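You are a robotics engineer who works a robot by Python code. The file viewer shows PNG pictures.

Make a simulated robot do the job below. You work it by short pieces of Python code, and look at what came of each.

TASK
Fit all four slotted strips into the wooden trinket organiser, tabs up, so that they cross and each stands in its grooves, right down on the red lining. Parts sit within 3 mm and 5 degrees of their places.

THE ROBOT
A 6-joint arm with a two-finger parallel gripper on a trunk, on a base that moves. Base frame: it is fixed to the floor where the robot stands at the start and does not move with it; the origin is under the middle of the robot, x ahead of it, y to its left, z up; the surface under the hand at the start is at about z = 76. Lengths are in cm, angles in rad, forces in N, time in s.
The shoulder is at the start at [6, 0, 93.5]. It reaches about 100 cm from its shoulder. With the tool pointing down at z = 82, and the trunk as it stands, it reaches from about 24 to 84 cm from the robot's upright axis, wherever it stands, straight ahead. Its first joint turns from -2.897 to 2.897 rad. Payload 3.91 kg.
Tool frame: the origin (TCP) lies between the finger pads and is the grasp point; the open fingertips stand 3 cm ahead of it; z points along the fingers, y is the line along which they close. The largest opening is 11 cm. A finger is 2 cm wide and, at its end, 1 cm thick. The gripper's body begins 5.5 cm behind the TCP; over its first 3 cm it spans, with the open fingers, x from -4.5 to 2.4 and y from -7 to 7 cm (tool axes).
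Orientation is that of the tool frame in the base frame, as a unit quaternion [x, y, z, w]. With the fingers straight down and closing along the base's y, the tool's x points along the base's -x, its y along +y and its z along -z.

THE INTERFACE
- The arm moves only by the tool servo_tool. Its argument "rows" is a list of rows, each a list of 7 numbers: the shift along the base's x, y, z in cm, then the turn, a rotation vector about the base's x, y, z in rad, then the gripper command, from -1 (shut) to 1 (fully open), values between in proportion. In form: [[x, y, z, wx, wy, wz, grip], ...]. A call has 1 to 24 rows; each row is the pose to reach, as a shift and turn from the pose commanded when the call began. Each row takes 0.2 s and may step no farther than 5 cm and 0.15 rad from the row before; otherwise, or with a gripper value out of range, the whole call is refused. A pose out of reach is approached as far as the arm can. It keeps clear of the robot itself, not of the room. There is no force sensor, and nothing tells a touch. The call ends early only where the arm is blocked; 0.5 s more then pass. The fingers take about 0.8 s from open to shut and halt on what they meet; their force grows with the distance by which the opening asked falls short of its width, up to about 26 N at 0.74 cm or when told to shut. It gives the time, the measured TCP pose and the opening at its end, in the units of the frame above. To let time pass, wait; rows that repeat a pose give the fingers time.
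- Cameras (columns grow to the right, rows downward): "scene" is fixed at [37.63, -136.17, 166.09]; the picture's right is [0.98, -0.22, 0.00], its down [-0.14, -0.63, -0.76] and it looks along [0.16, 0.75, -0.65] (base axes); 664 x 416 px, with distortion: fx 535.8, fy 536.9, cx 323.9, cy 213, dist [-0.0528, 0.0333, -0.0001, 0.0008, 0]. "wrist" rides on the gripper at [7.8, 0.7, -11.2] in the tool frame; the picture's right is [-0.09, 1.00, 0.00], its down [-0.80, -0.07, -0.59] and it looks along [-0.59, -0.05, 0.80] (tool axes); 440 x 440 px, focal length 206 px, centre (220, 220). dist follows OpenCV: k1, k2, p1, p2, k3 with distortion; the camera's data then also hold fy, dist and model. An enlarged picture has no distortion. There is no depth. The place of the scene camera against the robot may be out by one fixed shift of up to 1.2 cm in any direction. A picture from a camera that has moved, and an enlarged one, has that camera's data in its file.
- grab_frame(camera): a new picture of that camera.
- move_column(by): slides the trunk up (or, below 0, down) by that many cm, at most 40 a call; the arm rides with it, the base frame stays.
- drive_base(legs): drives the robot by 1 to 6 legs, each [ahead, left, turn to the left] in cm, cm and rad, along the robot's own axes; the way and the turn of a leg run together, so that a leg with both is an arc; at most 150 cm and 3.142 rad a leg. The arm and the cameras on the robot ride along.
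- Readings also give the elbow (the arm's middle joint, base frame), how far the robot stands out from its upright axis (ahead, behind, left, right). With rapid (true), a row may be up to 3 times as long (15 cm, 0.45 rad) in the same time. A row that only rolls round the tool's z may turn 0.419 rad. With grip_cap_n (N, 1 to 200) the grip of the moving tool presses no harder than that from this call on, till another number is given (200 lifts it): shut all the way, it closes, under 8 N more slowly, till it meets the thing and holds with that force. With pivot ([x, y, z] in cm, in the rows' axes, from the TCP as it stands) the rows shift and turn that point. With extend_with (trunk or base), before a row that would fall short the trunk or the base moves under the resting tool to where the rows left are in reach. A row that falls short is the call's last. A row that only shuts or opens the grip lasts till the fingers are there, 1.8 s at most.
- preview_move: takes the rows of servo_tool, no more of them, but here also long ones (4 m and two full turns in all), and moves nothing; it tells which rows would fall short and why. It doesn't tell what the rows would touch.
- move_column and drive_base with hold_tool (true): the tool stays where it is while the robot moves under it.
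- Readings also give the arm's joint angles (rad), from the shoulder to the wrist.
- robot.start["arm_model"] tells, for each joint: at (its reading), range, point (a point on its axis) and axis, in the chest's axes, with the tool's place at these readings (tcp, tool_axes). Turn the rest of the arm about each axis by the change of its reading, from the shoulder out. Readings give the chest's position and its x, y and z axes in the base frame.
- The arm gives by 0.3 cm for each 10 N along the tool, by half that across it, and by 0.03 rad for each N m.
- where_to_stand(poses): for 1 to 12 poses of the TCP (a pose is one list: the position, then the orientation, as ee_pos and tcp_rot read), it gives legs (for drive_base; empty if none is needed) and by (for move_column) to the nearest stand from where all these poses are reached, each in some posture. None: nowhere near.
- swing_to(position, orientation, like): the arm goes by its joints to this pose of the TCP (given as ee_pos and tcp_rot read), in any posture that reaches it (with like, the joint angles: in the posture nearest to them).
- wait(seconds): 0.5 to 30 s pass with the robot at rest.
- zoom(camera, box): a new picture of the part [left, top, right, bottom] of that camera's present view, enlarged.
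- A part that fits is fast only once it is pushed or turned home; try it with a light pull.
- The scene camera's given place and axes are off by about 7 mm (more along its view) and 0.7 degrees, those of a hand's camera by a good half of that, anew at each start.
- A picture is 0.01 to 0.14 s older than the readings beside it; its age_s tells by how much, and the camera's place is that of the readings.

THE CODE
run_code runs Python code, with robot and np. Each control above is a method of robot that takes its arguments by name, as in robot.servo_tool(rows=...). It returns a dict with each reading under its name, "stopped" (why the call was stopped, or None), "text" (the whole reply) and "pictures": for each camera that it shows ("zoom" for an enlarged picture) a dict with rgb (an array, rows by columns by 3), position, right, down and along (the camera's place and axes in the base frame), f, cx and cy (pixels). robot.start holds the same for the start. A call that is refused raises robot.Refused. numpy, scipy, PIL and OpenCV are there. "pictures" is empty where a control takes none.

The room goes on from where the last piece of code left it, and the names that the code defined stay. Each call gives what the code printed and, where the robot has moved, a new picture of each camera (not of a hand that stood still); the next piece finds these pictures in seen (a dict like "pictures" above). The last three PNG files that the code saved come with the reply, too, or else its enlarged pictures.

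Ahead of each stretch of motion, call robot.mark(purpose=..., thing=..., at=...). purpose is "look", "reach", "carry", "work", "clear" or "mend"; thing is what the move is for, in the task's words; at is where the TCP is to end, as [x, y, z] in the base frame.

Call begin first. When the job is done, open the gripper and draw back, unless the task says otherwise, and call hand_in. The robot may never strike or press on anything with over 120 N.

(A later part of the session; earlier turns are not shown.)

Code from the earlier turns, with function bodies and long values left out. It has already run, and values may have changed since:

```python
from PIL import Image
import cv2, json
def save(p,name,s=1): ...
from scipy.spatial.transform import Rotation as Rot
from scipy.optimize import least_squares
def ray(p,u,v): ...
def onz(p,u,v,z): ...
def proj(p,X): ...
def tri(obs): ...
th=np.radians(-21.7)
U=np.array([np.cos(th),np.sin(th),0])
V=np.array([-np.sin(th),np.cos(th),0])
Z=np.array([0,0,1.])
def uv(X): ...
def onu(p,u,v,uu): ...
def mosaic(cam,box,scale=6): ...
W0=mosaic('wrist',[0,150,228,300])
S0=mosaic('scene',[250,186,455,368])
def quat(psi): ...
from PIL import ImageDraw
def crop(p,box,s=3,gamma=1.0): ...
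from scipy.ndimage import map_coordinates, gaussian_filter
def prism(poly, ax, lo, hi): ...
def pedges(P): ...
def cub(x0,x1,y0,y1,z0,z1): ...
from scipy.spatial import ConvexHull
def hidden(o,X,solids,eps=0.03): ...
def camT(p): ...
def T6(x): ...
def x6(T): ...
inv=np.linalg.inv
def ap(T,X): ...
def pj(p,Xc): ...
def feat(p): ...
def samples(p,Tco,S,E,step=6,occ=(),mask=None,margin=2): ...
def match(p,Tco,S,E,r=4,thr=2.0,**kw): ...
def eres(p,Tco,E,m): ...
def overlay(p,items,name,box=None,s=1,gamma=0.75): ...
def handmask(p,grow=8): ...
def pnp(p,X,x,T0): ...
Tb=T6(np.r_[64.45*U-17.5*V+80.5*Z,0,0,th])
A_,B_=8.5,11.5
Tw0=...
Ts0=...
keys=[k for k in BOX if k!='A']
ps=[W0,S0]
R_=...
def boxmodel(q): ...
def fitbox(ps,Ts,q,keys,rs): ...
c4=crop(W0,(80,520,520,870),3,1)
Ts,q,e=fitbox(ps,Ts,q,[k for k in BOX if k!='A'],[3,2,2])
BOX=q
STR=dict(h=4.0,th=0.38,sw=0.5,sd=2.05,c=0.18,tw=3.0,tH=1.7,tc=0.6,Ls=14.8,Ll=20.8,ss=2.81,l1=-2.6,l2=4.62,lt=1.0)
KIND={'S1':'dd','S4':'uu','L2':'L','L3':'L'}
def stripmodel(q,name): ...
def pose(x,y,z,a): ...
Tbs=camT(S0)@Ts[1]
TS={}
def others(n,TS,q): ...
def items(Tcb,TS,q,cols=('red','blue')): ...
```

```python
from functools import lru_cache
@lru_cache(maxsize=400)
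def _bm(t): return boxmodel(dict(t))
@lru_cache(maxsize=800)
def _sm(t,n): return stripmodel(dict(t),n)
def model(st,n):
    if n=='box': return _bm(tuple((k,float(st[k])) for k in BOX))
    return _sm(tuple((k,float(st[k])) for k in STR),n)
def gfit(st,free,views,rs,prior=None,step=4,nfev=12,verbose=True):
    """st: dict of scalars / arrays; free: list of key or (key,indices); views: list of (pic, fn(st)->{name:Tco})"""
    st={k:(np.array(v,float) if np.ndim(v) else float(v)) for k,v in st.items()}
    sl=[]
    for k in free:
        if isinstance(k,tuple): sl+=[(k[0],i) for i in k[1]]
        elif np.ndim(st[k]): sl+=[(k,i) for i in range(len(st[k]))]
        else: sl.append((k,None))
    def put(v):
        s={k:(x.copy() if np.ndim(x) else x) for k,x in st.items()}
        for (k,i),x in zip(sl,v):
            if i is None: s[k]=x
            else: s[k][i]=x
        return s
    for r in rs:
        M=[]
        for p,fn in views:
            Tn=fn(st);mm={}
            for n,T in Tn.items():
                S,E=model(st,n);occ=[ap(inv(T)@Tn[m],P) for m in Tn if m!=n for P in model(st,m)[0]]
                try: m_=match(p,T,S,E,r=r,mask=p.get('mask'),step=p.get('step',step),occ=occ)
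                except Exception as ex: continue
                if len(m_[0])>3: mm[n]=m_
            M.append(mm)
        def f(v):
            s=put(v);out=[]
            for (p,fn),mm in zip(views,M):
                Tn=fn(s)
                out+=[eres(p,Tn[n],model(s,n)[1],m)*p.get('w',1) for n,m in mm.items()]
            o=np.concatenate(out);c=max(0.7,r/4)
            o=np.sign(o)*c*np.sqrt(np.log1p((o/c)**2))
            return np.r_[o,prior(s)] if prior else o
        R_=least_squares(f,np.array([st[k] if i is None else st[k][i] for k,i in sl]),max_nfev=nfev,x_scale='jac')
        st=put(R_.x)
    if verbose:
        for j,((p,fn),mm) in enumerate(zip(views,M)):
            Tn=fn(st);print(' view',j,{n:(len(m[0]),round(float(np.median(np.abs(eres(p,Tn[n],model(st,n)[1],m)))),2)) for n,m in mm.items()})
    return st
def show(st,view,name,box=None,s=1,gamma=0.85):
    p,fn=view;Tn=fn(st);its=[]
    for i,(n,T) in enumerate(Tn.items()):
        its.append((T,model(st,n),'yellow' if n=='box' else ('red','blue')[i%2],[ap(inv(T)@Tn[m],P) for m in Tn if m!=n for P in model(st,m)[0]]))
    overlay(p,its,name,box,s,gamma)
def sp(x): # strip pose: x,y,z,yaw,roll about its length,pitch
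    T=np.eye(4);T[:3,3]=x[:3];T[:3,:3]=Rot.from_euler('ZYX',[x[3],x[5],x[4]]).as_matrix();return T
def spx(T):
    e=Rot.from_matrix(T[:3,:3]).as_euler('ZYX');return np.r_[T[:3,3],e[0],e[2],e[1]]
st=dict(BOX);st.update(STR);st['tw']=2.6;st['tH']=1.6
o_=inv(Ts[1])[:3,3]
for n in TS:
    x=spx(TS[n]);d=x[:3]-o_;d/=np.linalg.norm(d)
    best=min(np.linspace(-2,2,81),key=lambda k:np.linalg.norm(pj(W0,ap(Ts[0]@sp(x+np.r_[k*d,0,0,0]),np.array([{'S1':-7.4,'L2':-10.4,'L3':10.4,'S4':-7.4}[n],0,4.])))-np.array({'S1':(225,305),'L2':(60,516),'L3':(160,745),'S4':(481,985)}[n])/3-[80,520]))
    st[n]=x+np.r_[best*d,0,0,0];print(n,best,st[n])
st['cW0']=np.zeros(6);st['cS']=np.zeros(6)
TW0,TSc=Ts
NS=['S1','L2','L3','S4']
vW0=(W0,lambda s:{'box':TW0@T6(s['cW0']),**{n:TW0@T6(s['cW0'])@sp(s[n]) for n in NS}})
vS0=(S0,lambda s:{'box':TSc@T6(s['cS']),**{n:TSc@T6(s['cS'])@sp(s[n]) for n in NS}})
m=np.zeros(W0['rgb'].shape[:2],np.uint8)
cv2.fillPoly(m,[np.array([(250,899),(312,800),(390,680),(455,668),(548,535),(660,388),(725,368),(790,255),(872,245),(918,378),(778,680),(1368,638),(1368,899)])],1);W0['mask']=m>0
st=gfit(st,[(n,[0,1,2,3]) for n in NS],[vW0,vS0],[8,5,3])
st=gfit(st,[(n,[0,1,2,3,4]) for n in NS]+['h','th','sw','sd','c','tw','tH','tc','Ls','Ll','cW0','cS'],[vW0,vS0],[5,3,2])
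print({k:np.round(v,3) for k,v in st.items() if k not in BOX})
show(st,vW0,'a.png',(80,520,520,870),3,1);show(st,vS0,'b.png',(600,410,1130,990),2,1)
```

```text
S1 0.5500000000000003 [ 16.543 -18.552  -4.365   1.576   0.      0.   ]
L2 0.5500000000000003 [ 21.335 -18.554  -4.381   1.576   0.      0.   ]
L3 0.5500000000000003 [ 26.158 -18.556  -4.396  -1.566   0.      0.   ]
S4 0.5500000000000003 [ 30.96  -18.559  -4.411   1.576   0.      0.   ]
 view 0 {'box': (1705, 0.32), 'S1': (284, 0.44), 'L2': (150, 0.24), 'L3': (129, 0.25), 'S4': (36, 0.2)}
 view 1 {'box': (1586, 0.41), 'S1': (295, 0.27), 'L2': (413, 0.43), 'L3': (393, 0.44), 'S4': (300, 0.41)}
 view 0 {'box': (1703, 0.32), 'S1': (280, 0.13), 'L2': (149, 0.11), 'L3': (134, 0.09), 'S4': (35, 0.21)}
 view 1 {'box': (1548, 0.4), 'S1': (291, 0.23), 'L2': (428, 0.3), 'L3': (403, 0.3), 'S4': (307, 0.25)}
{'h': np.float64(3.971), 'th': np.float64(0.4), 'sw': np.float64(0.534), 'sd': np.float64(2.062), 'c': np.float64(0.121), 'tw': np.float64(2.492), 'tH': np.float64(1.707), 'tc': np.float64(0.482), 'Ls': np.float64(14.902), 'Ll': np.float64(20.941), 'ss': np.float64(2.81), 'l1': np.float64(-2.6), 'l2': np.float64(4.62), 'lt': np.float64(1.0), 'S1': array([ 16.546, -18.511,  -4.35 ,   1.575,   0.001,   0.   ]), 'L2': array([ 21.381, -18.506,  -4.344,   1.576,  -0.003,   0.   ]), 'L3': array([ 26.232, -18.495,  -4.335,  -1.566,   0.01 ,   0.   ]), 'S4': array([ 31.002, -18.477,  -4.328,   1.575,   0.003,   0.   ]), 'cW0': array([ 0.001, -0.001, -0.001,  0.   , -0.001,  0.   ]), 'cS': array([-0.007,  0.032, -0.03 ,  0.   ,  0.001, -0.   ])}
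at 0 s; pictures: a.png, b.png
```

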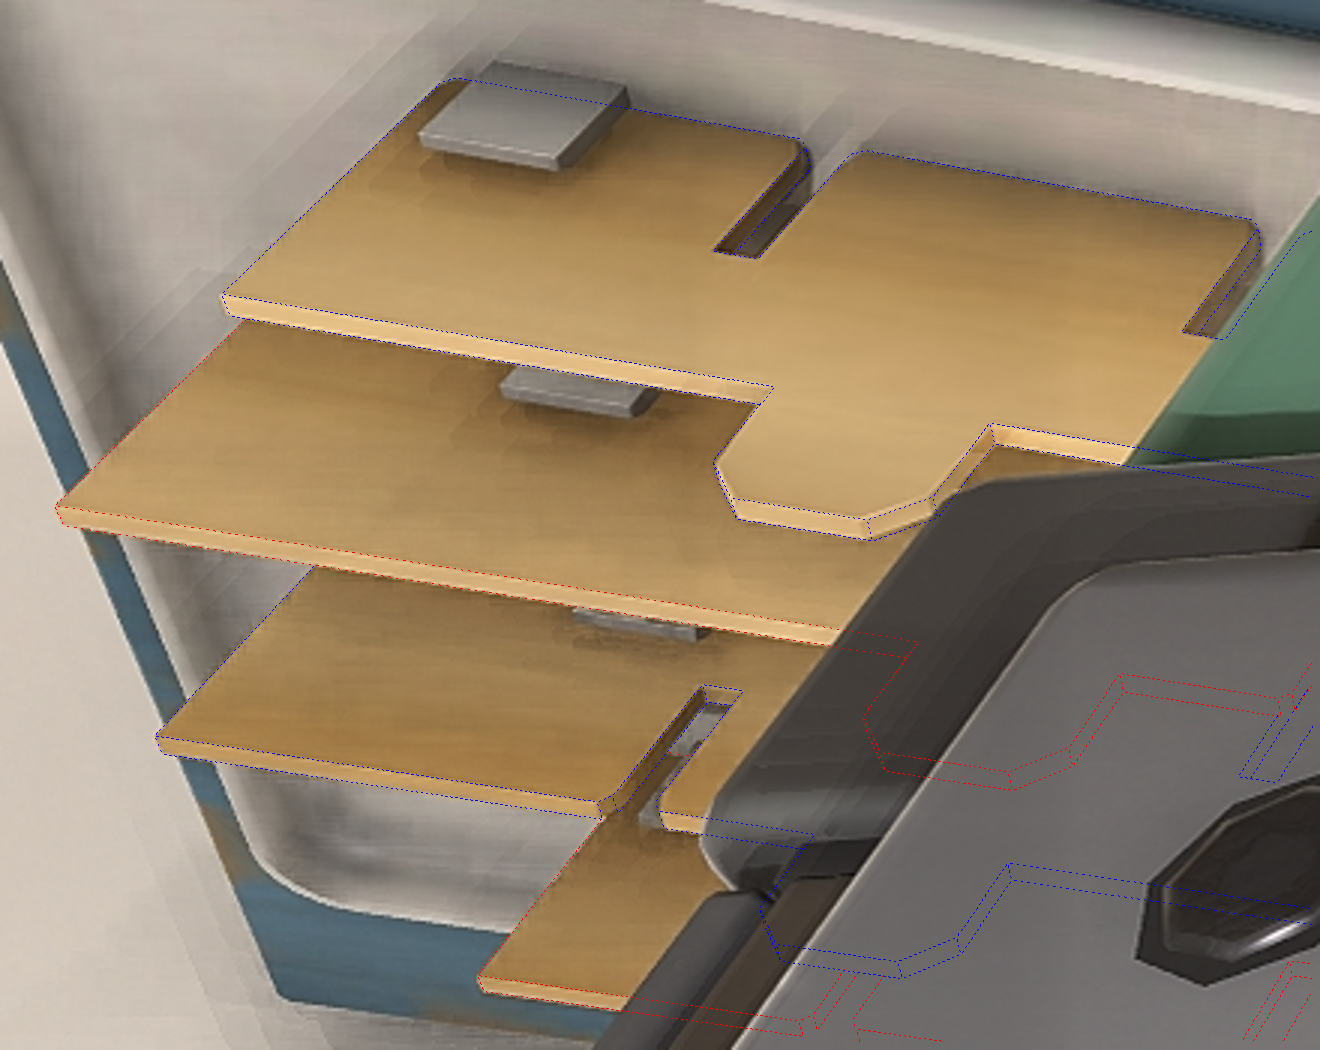

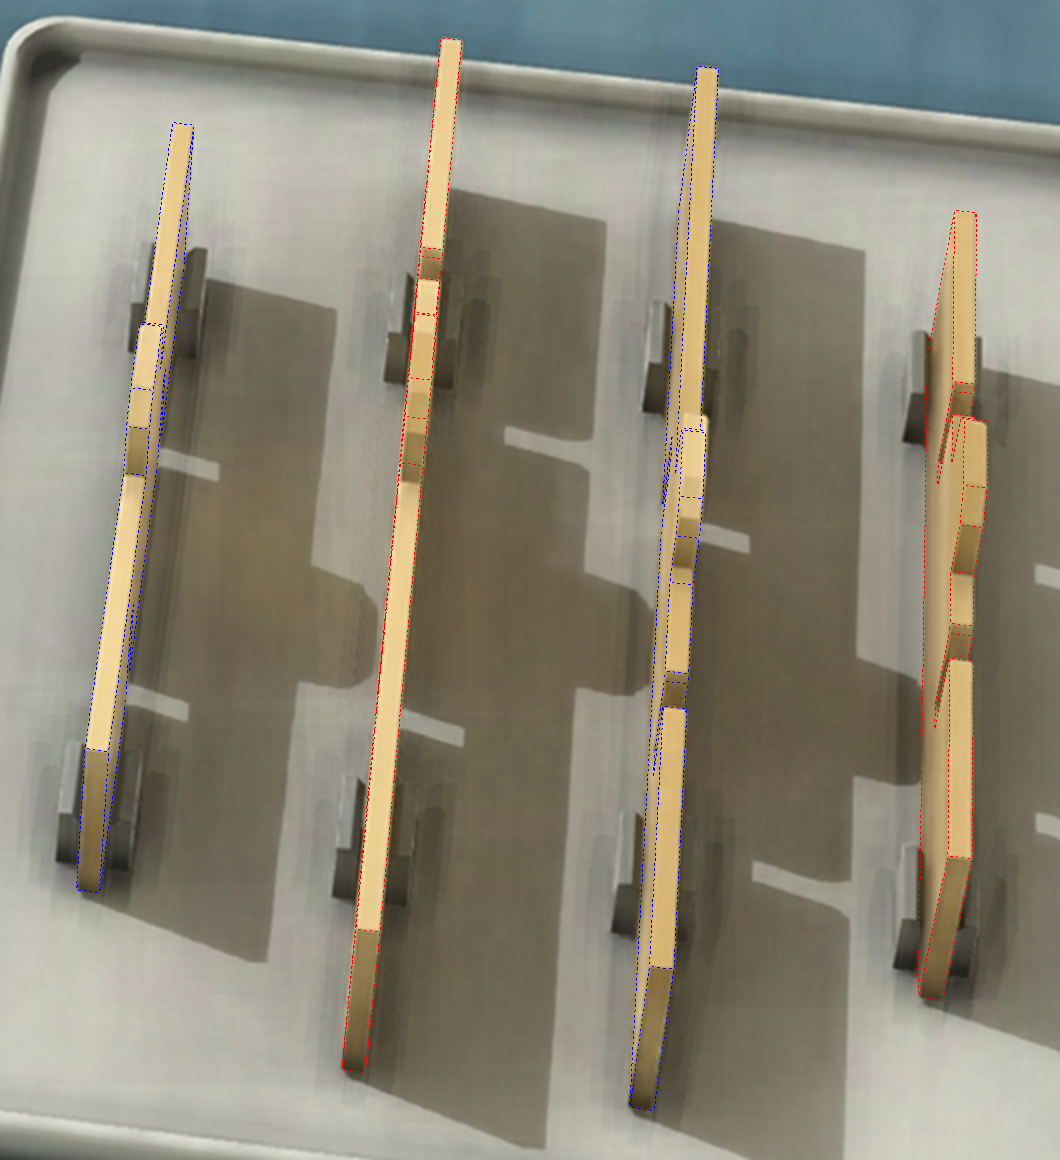

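```python
st['lt']=0.5
st=gfit(st,[(n,[0,1,2,3,4]) for n in NS]+['h','th','sw','sd','c','tw','tH','tc','Ls','Ll','lt','l2','ss','cW0','cS'],[vW0,vS0],[3,2])
print({k:np.round(st[k],3) for k in STR})
robot.mark(purpose='reach',thing='short slotted strip with both slots up',at=[30.7,-70.4,102.3])
r=robot.drive_base(legs=[[11.4,-31.8,-0.374]]);print(r['text'])
```

```text
view 0 {'box': (1704, 0.32), 'S1': (279, 0.14), 'L2': (149, 0.1), 'L3': (133, 0.09), 'S4': (36, 0.2)}
 view 1 {'box': (1549, 0.4), 'S1': (294, 0.24), 'L2': (433, 0.31), 'L3': (406, 0.32), 'S4': (307, 0.26)}
{'h': np.float64(3.971), 'th': np.float64(0.4), 'sw': np.float64(0.534), 'sd': np.float64(2.062), 'c': np.float64(0.119), 'tw': np.float64(2.487), 'tH': np.float64(1.71), 'tc': np.float64(0.494), 'Ls': np.float64(14.9), 'Ll': np.float64(20.933), 'ss': np.float64(2.809), 'l1': np.float64(-2.6), 'l2': np.float64(4.614), 'lt': np.float64(0.593)}
t: 2.3
ee_pos: [31.49, -70.26, 102.25]
tcp_rot: [0.178, 0.984, 0.0, 0.0]
opening: 10.98
joint angles: [0.511, 0.255, 0.0, 1.56, 0.0, 1.326, -0.511]
elbow: [14.81, -40.49, 136.04]
trunk travel left (down, up): [-35.0, 19.0]
robot x, y, heading: [5.43, -33.49, -0.364]
stands out: [45.7, 28.0, 28.0, 32.1]
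chest position: [5.24, -33.6, 93.44]
chest axes: [[0.9357, -0.3529, -0.0002], [0.3529, 0.9357, 0.0001], [0.0001, -0.0002, 1.0]]
at 2 s; pictures: scene, wrist
```

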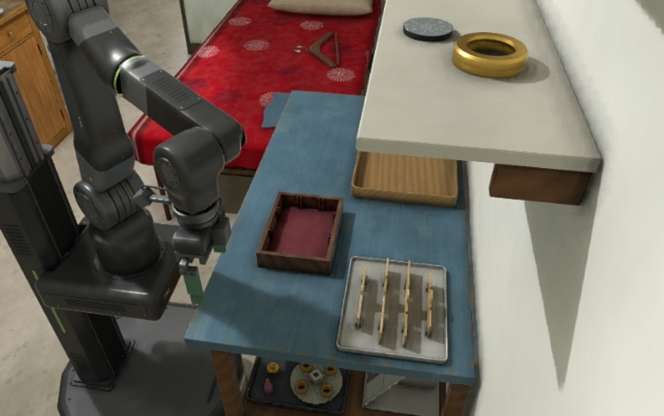

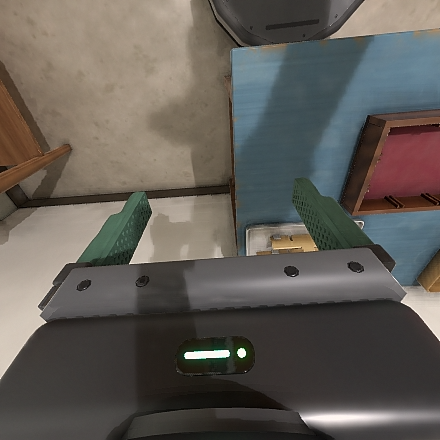

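```python
W1=mosaic('wrist',[235,100,440,270])
F1=mosaic('wrist',[70,170,165,275])
save(W1,'a.png');save(F1,'b.png',1.5)
def Tof(r):
    T=np.eye(4);T[:3,:3]=Rot.from_quat(r['tcp_rot']).as_matrix();T[:3,3]=r['ee_pos'];return T
print(inv(Tof(robot.start))@camT(W0));print(inv(Tof(r))@camT(W1))
print(camT(W1),camT(seen['wrist']))
```

```text
[[ -0.088  -0.802  -0.591   7.98 ]
 [  0.996  -0.071  -0.051   0.96 ]
 [ -0.001  -0.593   0.805 -11.05 ]
 [  0.      0.      0.      1.   ]]
[[ -0.092  -0.801  -0.591   7.774]
 [  0.996  -0.074  -0.054   0.69 ]
 [ -0.     -0.594   0.804 -11.17 ]
 [  0.      0.      0.      1.   ]]
[[  0.435   0.724   0.535  24.45 ]
 [  0.901  -0.35   -0.258 -66.89 ]
 [  0.      0.594  -0.804 113.42 ]
 [  0.      0.      0.      1.   ]] [[  0.435   0.724   0.535  24.45 ]
 [  0.901  -0.35   -0.258 -66.89 ]
 [  0.      0.594  -0.804 113.42 ]
 [  0.      0.      0.      1.   ]]
at 2 s; pictures: a.png, b.png
```

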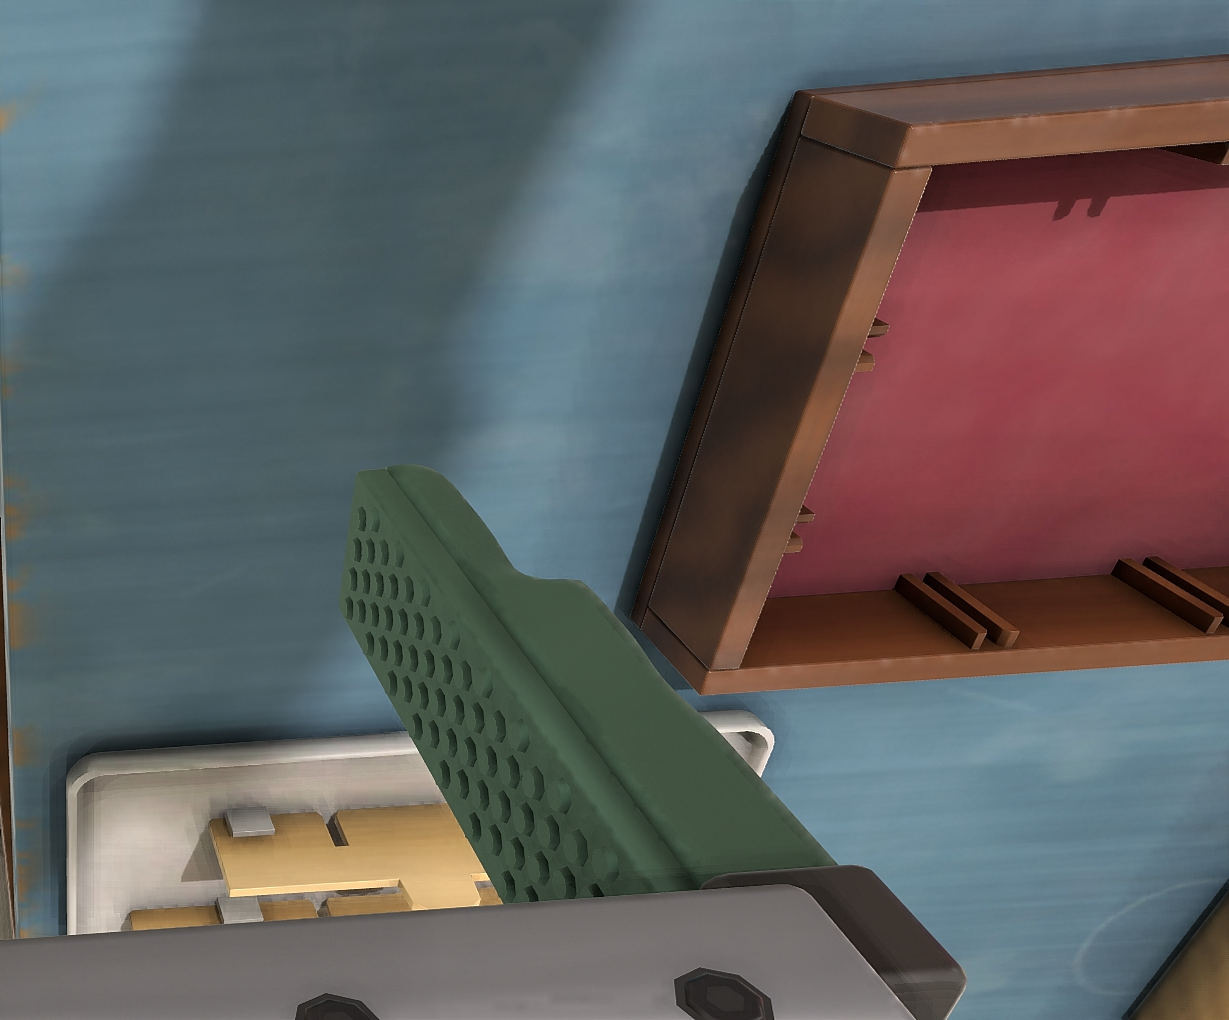

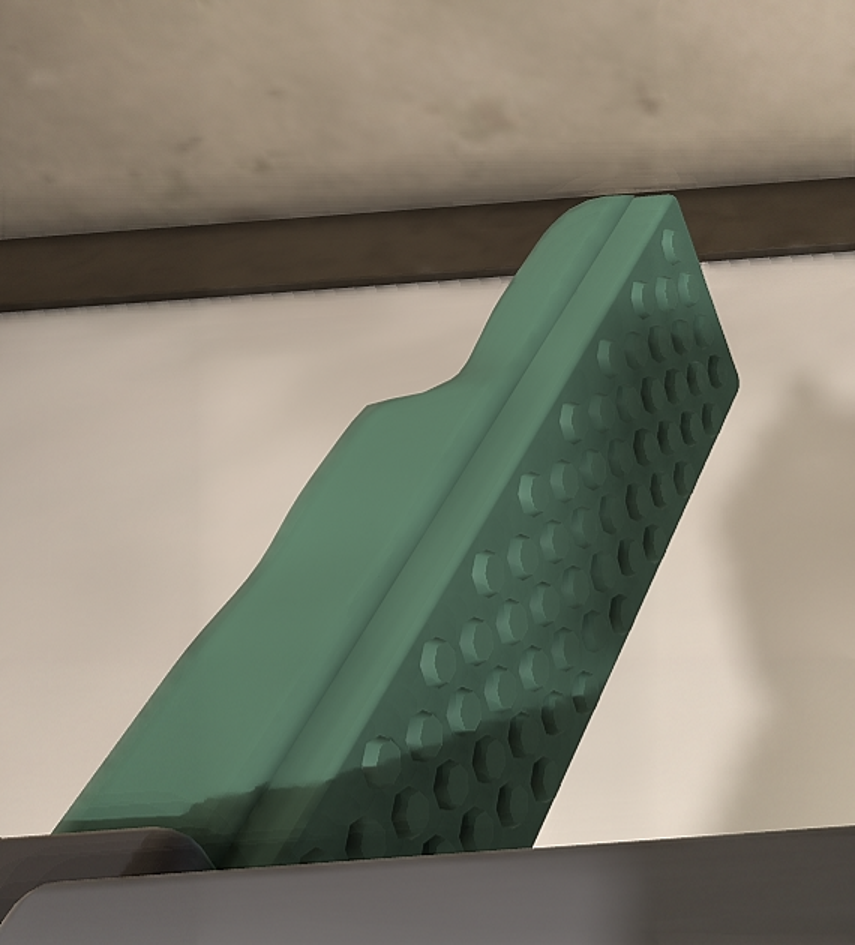

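```python
HE0=inv(Tof(robot.start))@camT(W0);HE0[:3,3]=[7.8,0.7,-11.17]
def rayT(p,T,u,v):
    d=T[:3,:3]@np.array([(u-p['cx'])/p['f'],(v-p['cy'])/p['f'],1]);return T[:3,3],d/np.linalg.norm(d)
def hit(p,T,u,v,ax,val):
    o,d=rayT(p,T,u,v);return o+d*(val-o[ax])/d[ax]
FP=[(F1,675/1.5,195/1.5,-1),(F1,740/1.5,385/1.5,-1),(F1,533/1.5,848/1.5,-1),(W1,357,472,1),(W1,342,615,1),(W1,503,900,1)]
for p,u_,v_,s in FP: print(hit(p,HE0,u_,v_,1,5.49*s))
m=np.zeros(W1['rgb'].shape[:2],np.uint8)
cv2.fillPoly(m,[np.array([(0,932),(495,895),(335,615),(352,462),(440,458),(520,568),(590,576),(845,858),(880,860),(975,975),(960,1020),(0,1020)])],1);W1['mask']=m>0
Tbw=camT(W0)@TW0@T6(st['cW0'])
TW1,e=pnp(W1,[(-8.5,-11.5,0),(8.5,-11.5,0),(-8.5,-11.5,-4.75),(8.5,-11.5,-4.75),(-7.55,-10.55,0),(7.55,-10.55,0)],[(911,125),(703,695),(797,91),(632,622),(933,168),(740,667)],inv(camT(W1))@Tbw);print(e)
st['cW1']=np.zeros(6)
vW1=(W1,lambda s:{'box':TW1@T6(s['cW1']),**{n:TW1@T6(s['cW1'])@sp(s[n]) for n in NS[:1]}})
st=gfit(st,['cW1'],[vW1],[6,4,3,2])
print(x6(Tbw),x6(camT(W1)@vW1[1](st)['box']),x6(camT(S0)@vS0[1](st)['box']))
show(st,vW1,'a.png')
```

```text
[ 0.913 -5.49   2.427]
[-0.995 -5.49   2.424]
[-1.083 -5.49  -2.859]
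[0.961 5.49  2.499]
[-0.947  5.49   2.331]
[-0.824  5.49  -2.917]
3.13963207207712
 view 0 {'box': (1142, 0.35), 'S1': (208, 0.2)}
[ 52.859 -39.958  80.968  -0.009   0.     -0.372] [ 52.781 -40.057  80.516  -0.011   0.002  -0.374] [ 53.429 -40.017  80.443   0.001  -0.003  -0.379]
at 2 s; pictures: a.png
```

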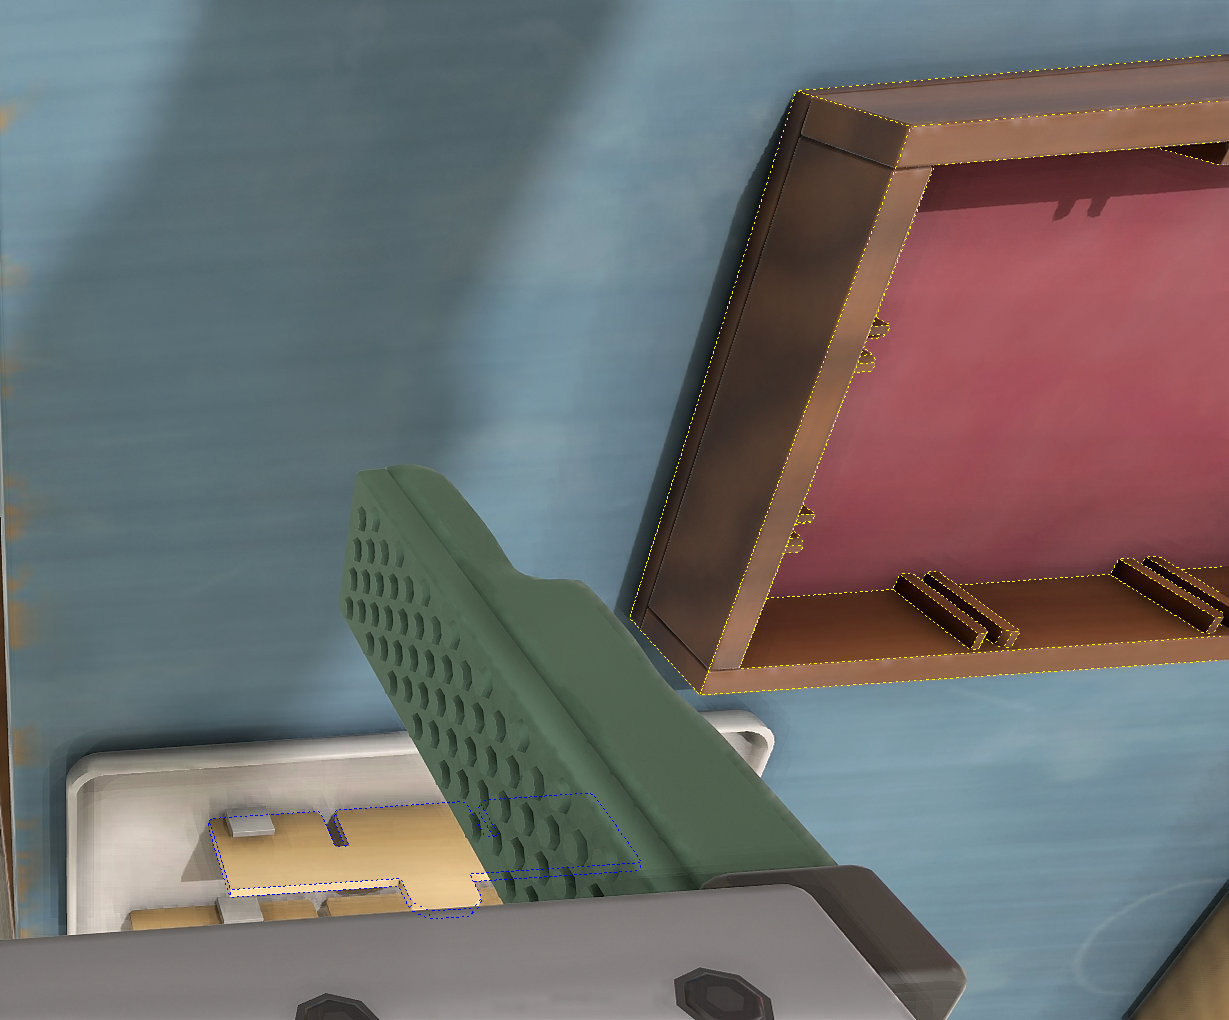

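```python
from scipy.interpolate import PchipInterpolator
def toolT(pos,psi):
    T=np.eye(4);T[:3,:3]=Rot.from_quat(quat(psi)).as_matrix();T[:3,3]=pos;return T
def gcmd(w): return float(np.clip(w/11*2-1,-1,1))
def toolnow(p): return camT(p)@inv(HE0)
CMD=toolnow(seen['wrist']) if 'wrist' in seen else toolnow(W1)
CMD[:3,:3]=Rot.from_euler('z',-0.3607).as_matrix()@np.diag([-1,1,-1.])
GR=1.0;LOG=[]
def plan(way,Tend,g1=None,vmax=4.4,wmax=0.135,acc=1.3,yaw=None,rspan=(0,1),gspan=(0,0.6),rnd=3.0):
    """rows along a rounded polyline through way to Tend; rotation spread over the rspan share of the length"""
    P=np.array([CMD[:3,3]]+[np.array(w,float) for w in way]+[Tend[:3,3]])
    pts=[P[0]]
    for i in range(1,len(P)-1):
        a,b,c=P[i-1],P[i],P[i+1];la,lc=np.linalg.norm(b-a),np.linalg.norm(c-b)
        ra=min(rnd,la*(0.5 if i>1 else 0.9));rc=min(rnd,lc*(0.5 if i<len(P)-2 else 0.9))
        p0=b+(a-b)/la*ra;p2=b+(c-b)/lc*rc
        pts+=[(1-t)**2*p0+2*t*(1-t)*b+t*t*p2 for t in np.linspace(0,1,12)]
    pts=np.array(pts+[P[-1]]);s=np.r_[0,np.cumsum(np.linalg.norm(np.diff(pts,axis=0),axis=1)+1e-9)];Ltot=s[-1]
    N=600;u=np.linspace(0,1,N);X=np.c_[[np.interp(u*Ltot,s,pts[:,k]) for k in range(3)]].T
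    dR=Rot.from_matrix(Tend[:3,:3]@CMD[:3,:3].T)
    if yaw is None: yaw=dR.as_rotvec()[2]
    rest=(dR*Rot.from_rotvec([0,0,-yaw])).as_rotvec()
    k=np.clip((u-rspan[0])/(rspan[1]-rspan[0]),0,1)
    ds=np.maximum(np.linalg.norm(np.diff(X,axis=0),axis=1)/vmax,(abs(yaw)+np.linalg.norm(rest))*np.diff(k)/wmax)+1e-9
    tau=np.r_[0,np.cumsum(ds)];Tt=tau[-1];a=acc/vmax
    if Tt>1/a: ta=1/a;tot=Tt+ta
    else: ta=np.sqrt(Tt/a);tot=2*ta
    n=max(1,int(np.ceil(tot)));t=np.arange(1,n+1)/n*tot
    prog=np.where(t<ta,0.5*a*t*t,np.where(t>tot-ta,Tt-0.5*a*(tot-t)**2,0.5*a*ta*ta+a*ta*(t-ta)))
    uu=np.interp(prog,tau,u);uu[-1]=1;rows=[]
    g1=GR if g1 is None else g1
    for i,x in enumerate(uu):
        kk=np.interp(x,u,k);rv=(Rot.from_rotvec(rest*kk)*Rot.from_rotvec([0,0,yaw*kk])).as_rotvec()
        g=GR+(g1-GR)*np.clip(((i+1)/n-gspan[0])/(gspan[1]-gspan[0]),0,1)
        rows.append([float(v) for v in list(np.array([np.interp(x,u,X[:,j]) for j in range(3)])-CMD[:3,3])+list(rv)+[g]])
    return rows
def go(rows,**kw):
    global CMD,GR
    r=robot.servo_tool(rows=rows,**kw)
    T=CMD.copy();T[:3,3]+=rows[-1][:3];T[:3,:3]=Rot.from_rotvec(rows[-1][3:6]).as_matrix()@CMD[:3,:3];CMD=T;GR=rows[-1][6]
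    p=robot.grab_frame(camera='wrist')['pictures']['wrist'];Tn=toolnow(p)
    print('rows',len(rows),'t',r['t'],'stopped',r['stopped'],'open',r['opening'],'ee',r['ee_pos'],'q',r['joint angles'],'chest z',r['chest position'][2])
    print(' cmd',CMD[:3,3],'read-cmd',Tn[:3,3]-CMD[:3,3],Rot.from_matrix(Tn[:3,:3]@CMD[:3,:3].T).as_rotvec()*1000,'mrad')
    LOG.append((CMD.copy(),Tn,r));return r
TB=pose(52.82,-40.0,80.75,-0.373)
def tabpos(n,dz):
    T=TB@sp(st[n]*[1,1,1,1,0,0]);return ap(T,np.array([st['lt'] if n[0]=='L' else 0,0,st['h']+dz]))
P4=tabpos('S4',0);print(P4,CMD)
Tg=toolT(P4+[0,0,7.5],-0.373+st['S4'][3])
rows=plan([[55,-69.5,93.0]],Tg,gcmd(2.6),rnd=14)
print(np.array(rows));print(robot.preview_move(rows=rows)['text'])
```

```text
[ 74.955 -68.506  80.394] [[ -0.936   0.353   0.     31.501]
 [  0.353   0.936   0.    -70.322]
 [  0.      0.     -1.    102.257]
 [  0.      0.      0.      1.   ]]
[[  0.478   0.017  -0.188   0.      0.     -0.018   0.841]
 [  1.914   0.067  -0.754   0.      0.     -0.071   0.682]
 [  4.306   0.151  -1.696   0.      0.     -0.159   0.523]
 [  7.575   0.265  -2.984   0.      0.     -0.28    0.364]
 [ 11.012   0.385  -4.335   0.      0.     -0.408   0.205]
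 [ 14.463   0.511  -5.651   0.      0.     -0.535   0.045]
 [ 17.934   0.644  -6.912   0.      0.     -0.662  -0.114]
 [ 21.426   0.785  -8.112   0.      0.     -0.789  -0.273]
 [ 24.936   0.933  -9.259   0.      0.     -0.917  -0.432]
 [ 28.466   1.089 -10.342   0.      0.     -1.044  -0.527]
 [ 32.011   1.253 -11.372   0.      0.     -1.171  -0.527]
 [ 35.574   1.424 -12.338   0.      0.     -1.298  -0.527]
 [ 38.973   1.593 -13.217   0.      0.     -1.419  -0.527]
 [ 41.462   1.717 -13.853   0.      0.     -1.508  -0.527]
 [ 42.956   1.791 -14.236   0.      0.     -1.561  -0.527]
 [ 43.453   1.816 -14.363   0.      0.     -1.579  -0.527]]
every row is in reach
at 2 s; pictures: scene, wrist
```

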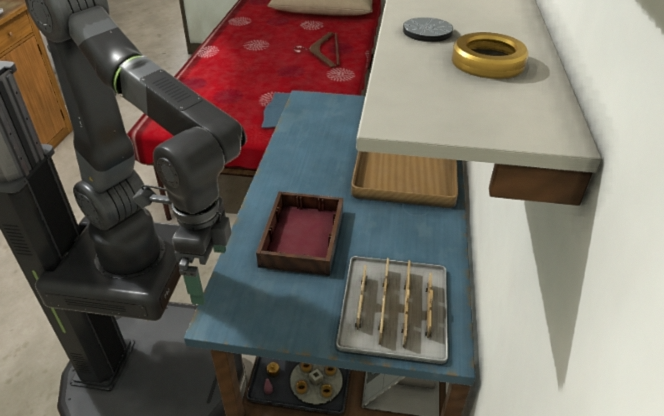

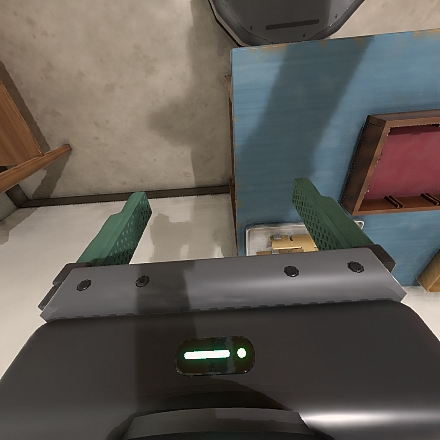

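```python
robot.mark(purpose='reach',thing='short slotted strip with both slots up',at=[float(x) for x in Tg[:3,3]])
r=go(rows)
W2=mosaic('wrist',[130,40,420,270])
S2=mosaic('scene',[335,215,455,365])
save(W2,'a.png',0.8);save(S2,'b.png')
```

```text
rows 16 t 6.6 stopped None open 2.61 ee [75.12, -68.44, 87.87] q [0.023, 1.105, 0.0, 0.572, 0.002, 1.464, 1.552] chest z 93.39
 cmd [ 74.955 -68.506  87.894] read-cmd [ 0.004  0.128 -0.036] [1.828 3.358 4.025] mrad
at 7 s; pictures: scene, wrist, a.png, b.png
```

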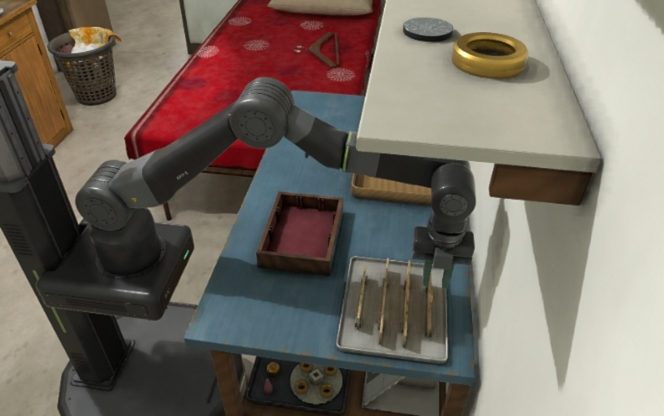

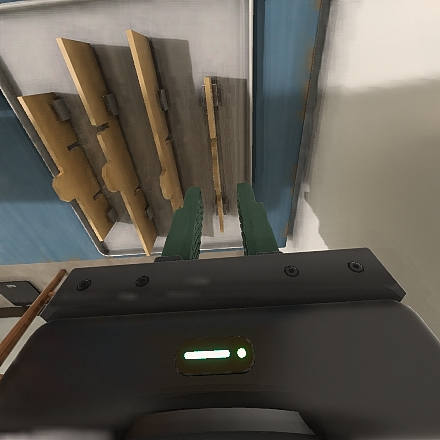

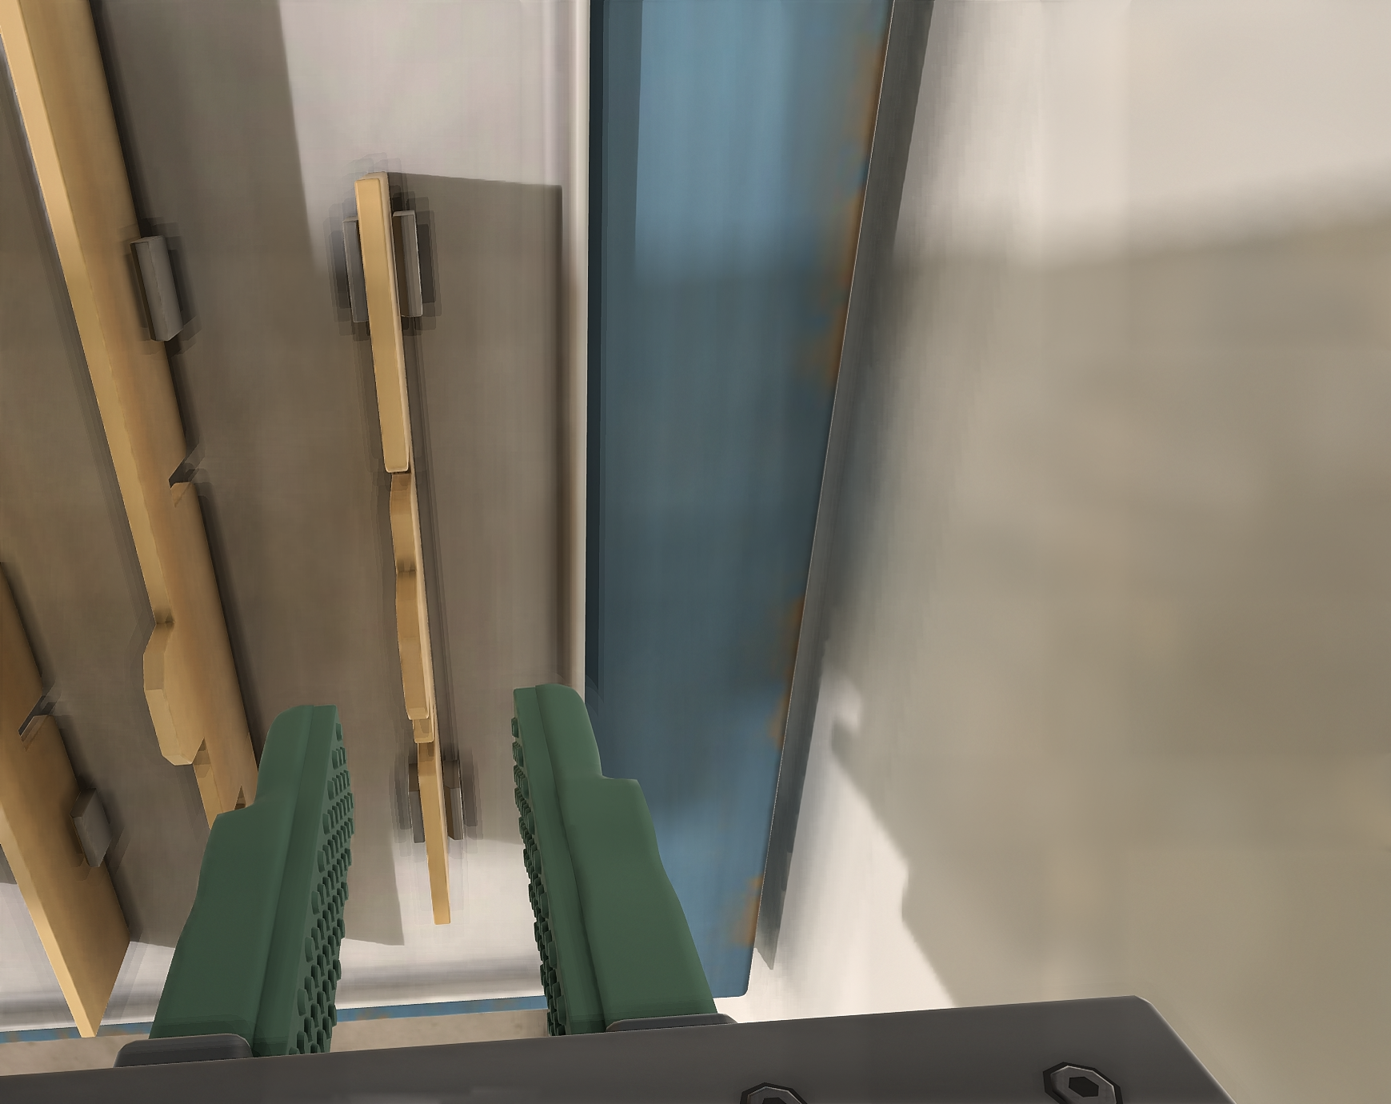

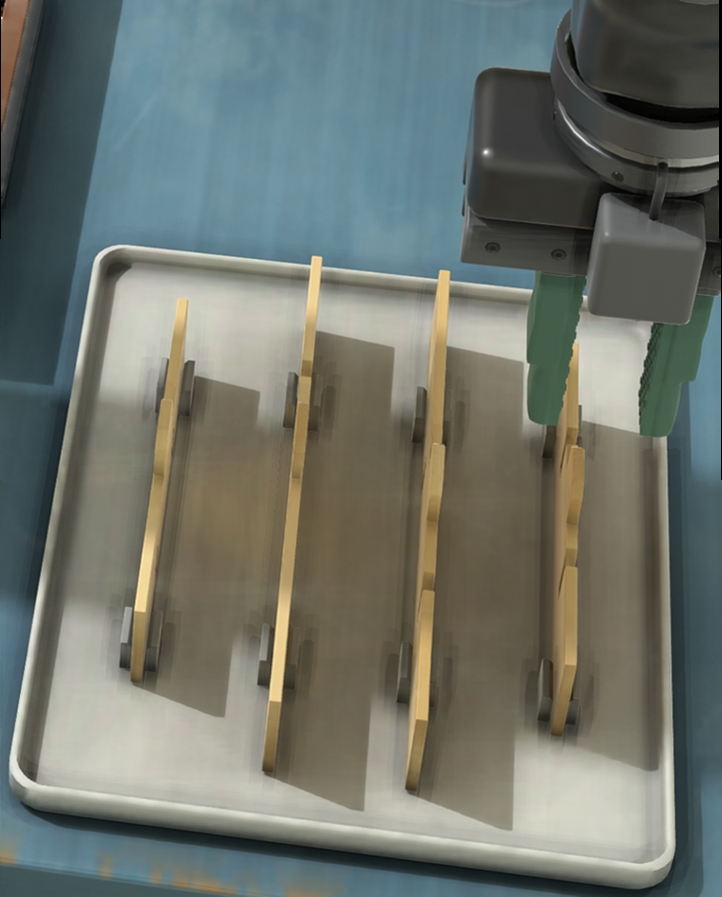

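```python
W2b=mosaic('wrist',[10,22,290,262])
def fingermask(p,grow=8):
    hsv=cv2.cvtColor(cv2.GaussianBlur(p['rgb'],(0,0),1.5),cv2.COLOR_RGB2HSV)
    m=((hsv[...,0]>45)&(hsv[...,0]<88)&(hsv[...,1]>40))
    m=cv2.morphologyEx(m.astype(np.uint8),cv2.MORPH_OPEN,np.ones((5,5),np.uint8))
    if p['f']<1500:
        yy,xx=np.mgrid[:m.shape[0],:m.shape[1]];u=(xx-p['cx'])/p['f']*206+220;v=(yy-p['cy'])/p['f']*206+220
        m|=((v>268-(u-75)*(268-246)/(370-75)-5)&(u>55)&(u<392)|(v>280)).astype(np.uint8)
    return cv2.dilate(m,np.ones((2*grow+1,2*grow+1),np.uint8))>0
W2b['mask']=fingermask(W2b)
TW2=inv(camT(W2b))@TB
st['cW2']=np.zeros(6)
vW2=(W2b,lambda s:{n:TW2@T6(s['cW2'])@sp(s[n]) for n in NS})
show(st,vW2,'a.png',s=0.8)
st=gfit(st,['cW2'],[vW2],[24,16,10,6,4,3])
show(st,vW2,'b.png',s=0.8)
print(x6(camT(W2b)@TW2@T6(st['cW2'])))
```

```text
view 0 {'S1': (496, 0.9), 'L2': (556, 0.94), 'L3': (310, 1.58), 'S4': (224, 1.13)}
[ 52.794 -39.881  81.832   0.022   0.043  -0.383]
at 7 s; pictures: a.png, b.png
```

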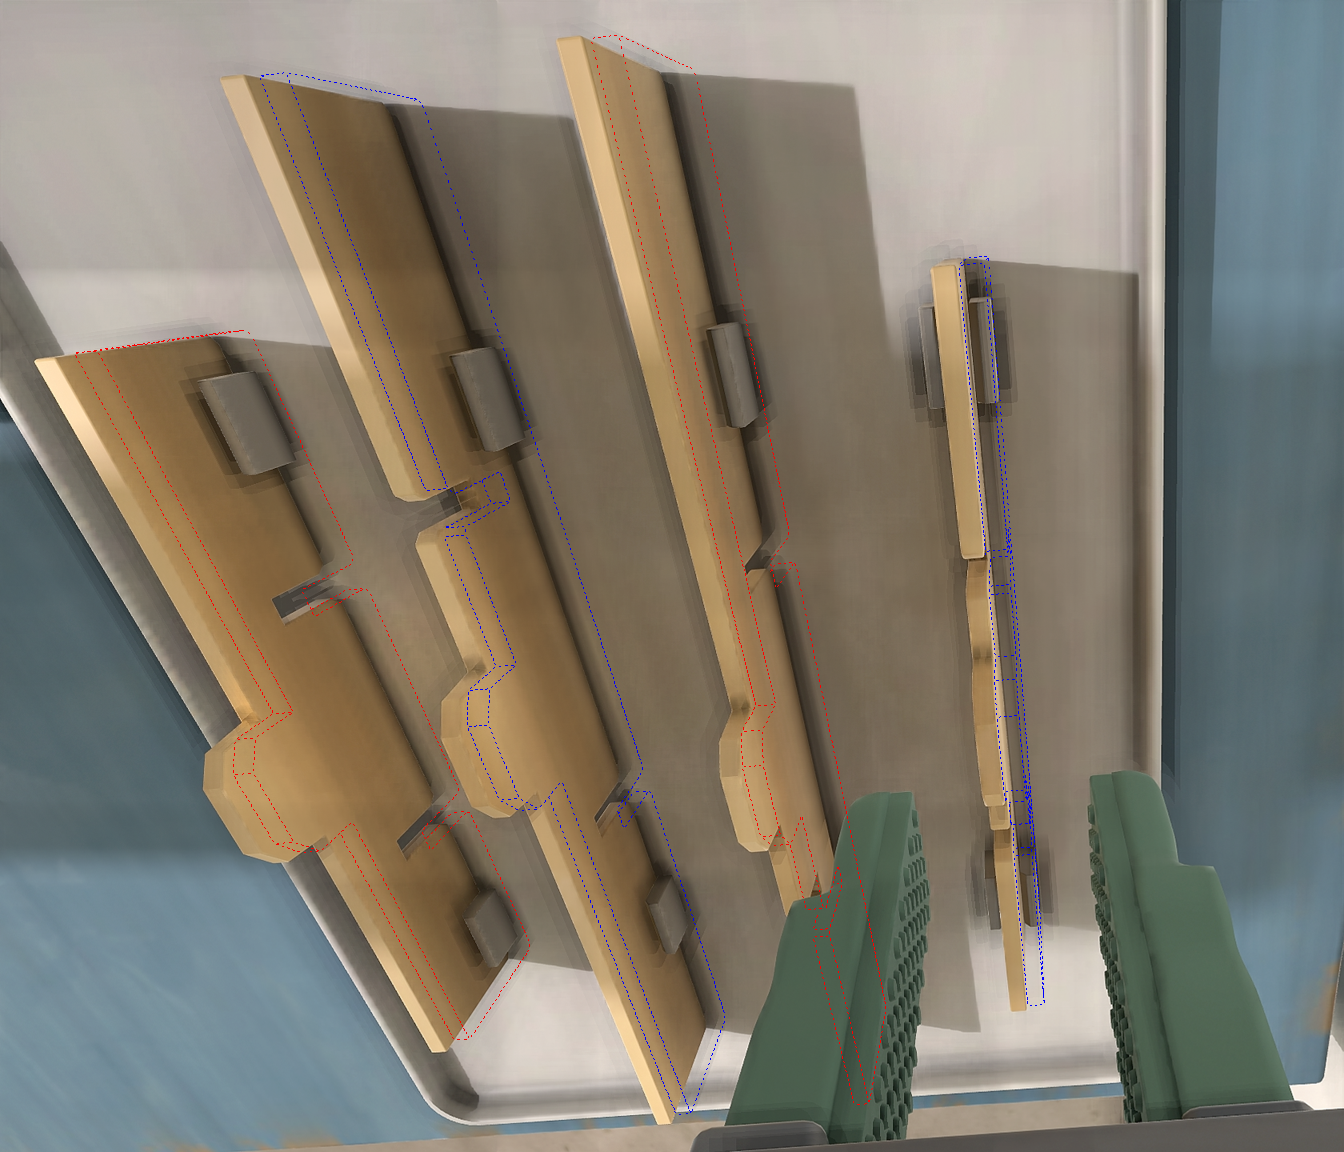

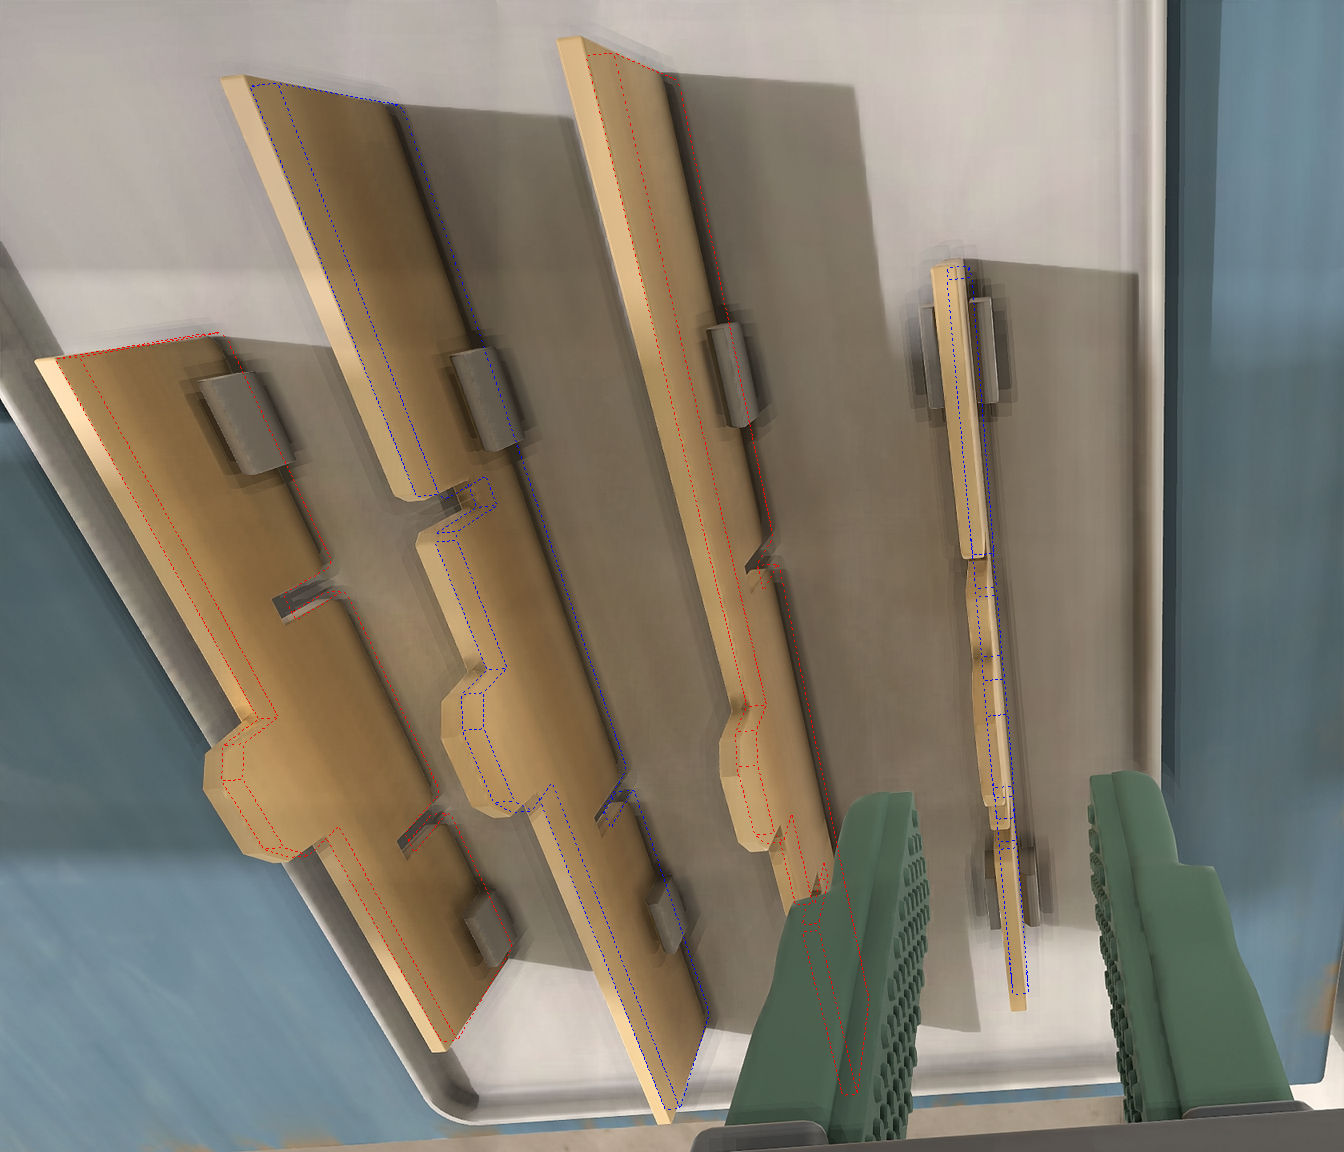

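```python
def spt(n,x,y,z): return ap(sp(st[n]),np.array([x,y,z],float))
h=st['h'];ls=st['Ls']/2;ll=st['Ll']/2
X=[spt('S1',ls,0,h),spt('S1',-ls,0,h),spt('L2',ll,0,h),spt('L2',-ll,0,h),spt('L3',-ll,0,h),spt('S4',ls,0,h),spt('S4',-ls,0,h),spt('L2',ll,-.2,0.1),spt('S1',ls,-.2,0.1)]
x=np.array([(47,358),(440,1051),(234,76),(667,1123),(570,37),(944,266),(1019,1010),(384,103),(213,337)])/0.8
TW2,e=pnp(W2b,X,x,TW2);print(e);st['cW2']=np.zeros(6)
st=gfit(st,['cW2'],[vW2],[6,4,3])
st=gfit(st,[(n,[0,1,2,3,4]) for n in NS]+list(STR)+['cW0','cS','cW1','cW2'],[vW0,vS0,vW1,vW2],[3,2])
print({k:np.round(st[k],3) for k in list(STR)+NS})
show(st,vW2,'b.png',s=0.8)
print(x6(camT(W2b)@TW2@T6(st['cW2'])))
```

```text
1.549846207587393
 view 0 {'S1': (899, 0.61), 'L2': (1033, 0.73), 'L3': (609, 1.39), 'S4': (685, 0.42)}
 view 0 {'box': (1706, 0.32), 'S1': (281, 0.23), 'L2': (150, 0.25), 'L3': (129, 0.15), 'S4': (36, 0.21)}
 view 1 {'box': (1551, 0.39), 'S1': (289, 0.22), 'L2': (419, 0.51), 'L3': (398, 0.36), 'S4': (306, 0.39)}
 view 2 {'box': (1143, 0.35), 'S1': (204, 0.21)}
 view 3 {'S1': (907, 0.33), 'L2': (1014, 0.23), 'L3': (614, 0.2), 'S4': (684, 0.55)}
{'h': np.float64(3.983), 'th': np.float64(0.38), 'sw': np.float64(0.521), 'sd': np.float64(2.043), 'c': np.float64(0.125), 'tw': np.float64(2.488), 'tH': np.float64(1.698), 'tc': np.float64(0.544), 'Ls': np.float64(14.915), 'Ll': np.float64(20.933), 'ss': np.float64(2.811), 'l1': np.float64(-2.616), 'l2': np.float64(4.614), 'lt': np.float64(0.588), 'S1': array([ 16.548, -18.514,  -4.366,   1.575,  -0.001,   0.   ]), 'L2': array([ 21.361, -18.492,  -4.368,   1.576,   0.001,   0.   ]), 'L3': array([ 26.189, -18.489,  -4.355,  -1.566,   0.001,   0.   ]), 'S4': array([ 31.01 , -18.452,  -4.353,   1.575,  -0.002,   0.   ])}
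[ 52.411 -39.883  81.281   0.      0.012  -0.373]
at 7 s; pictures: b.png
```

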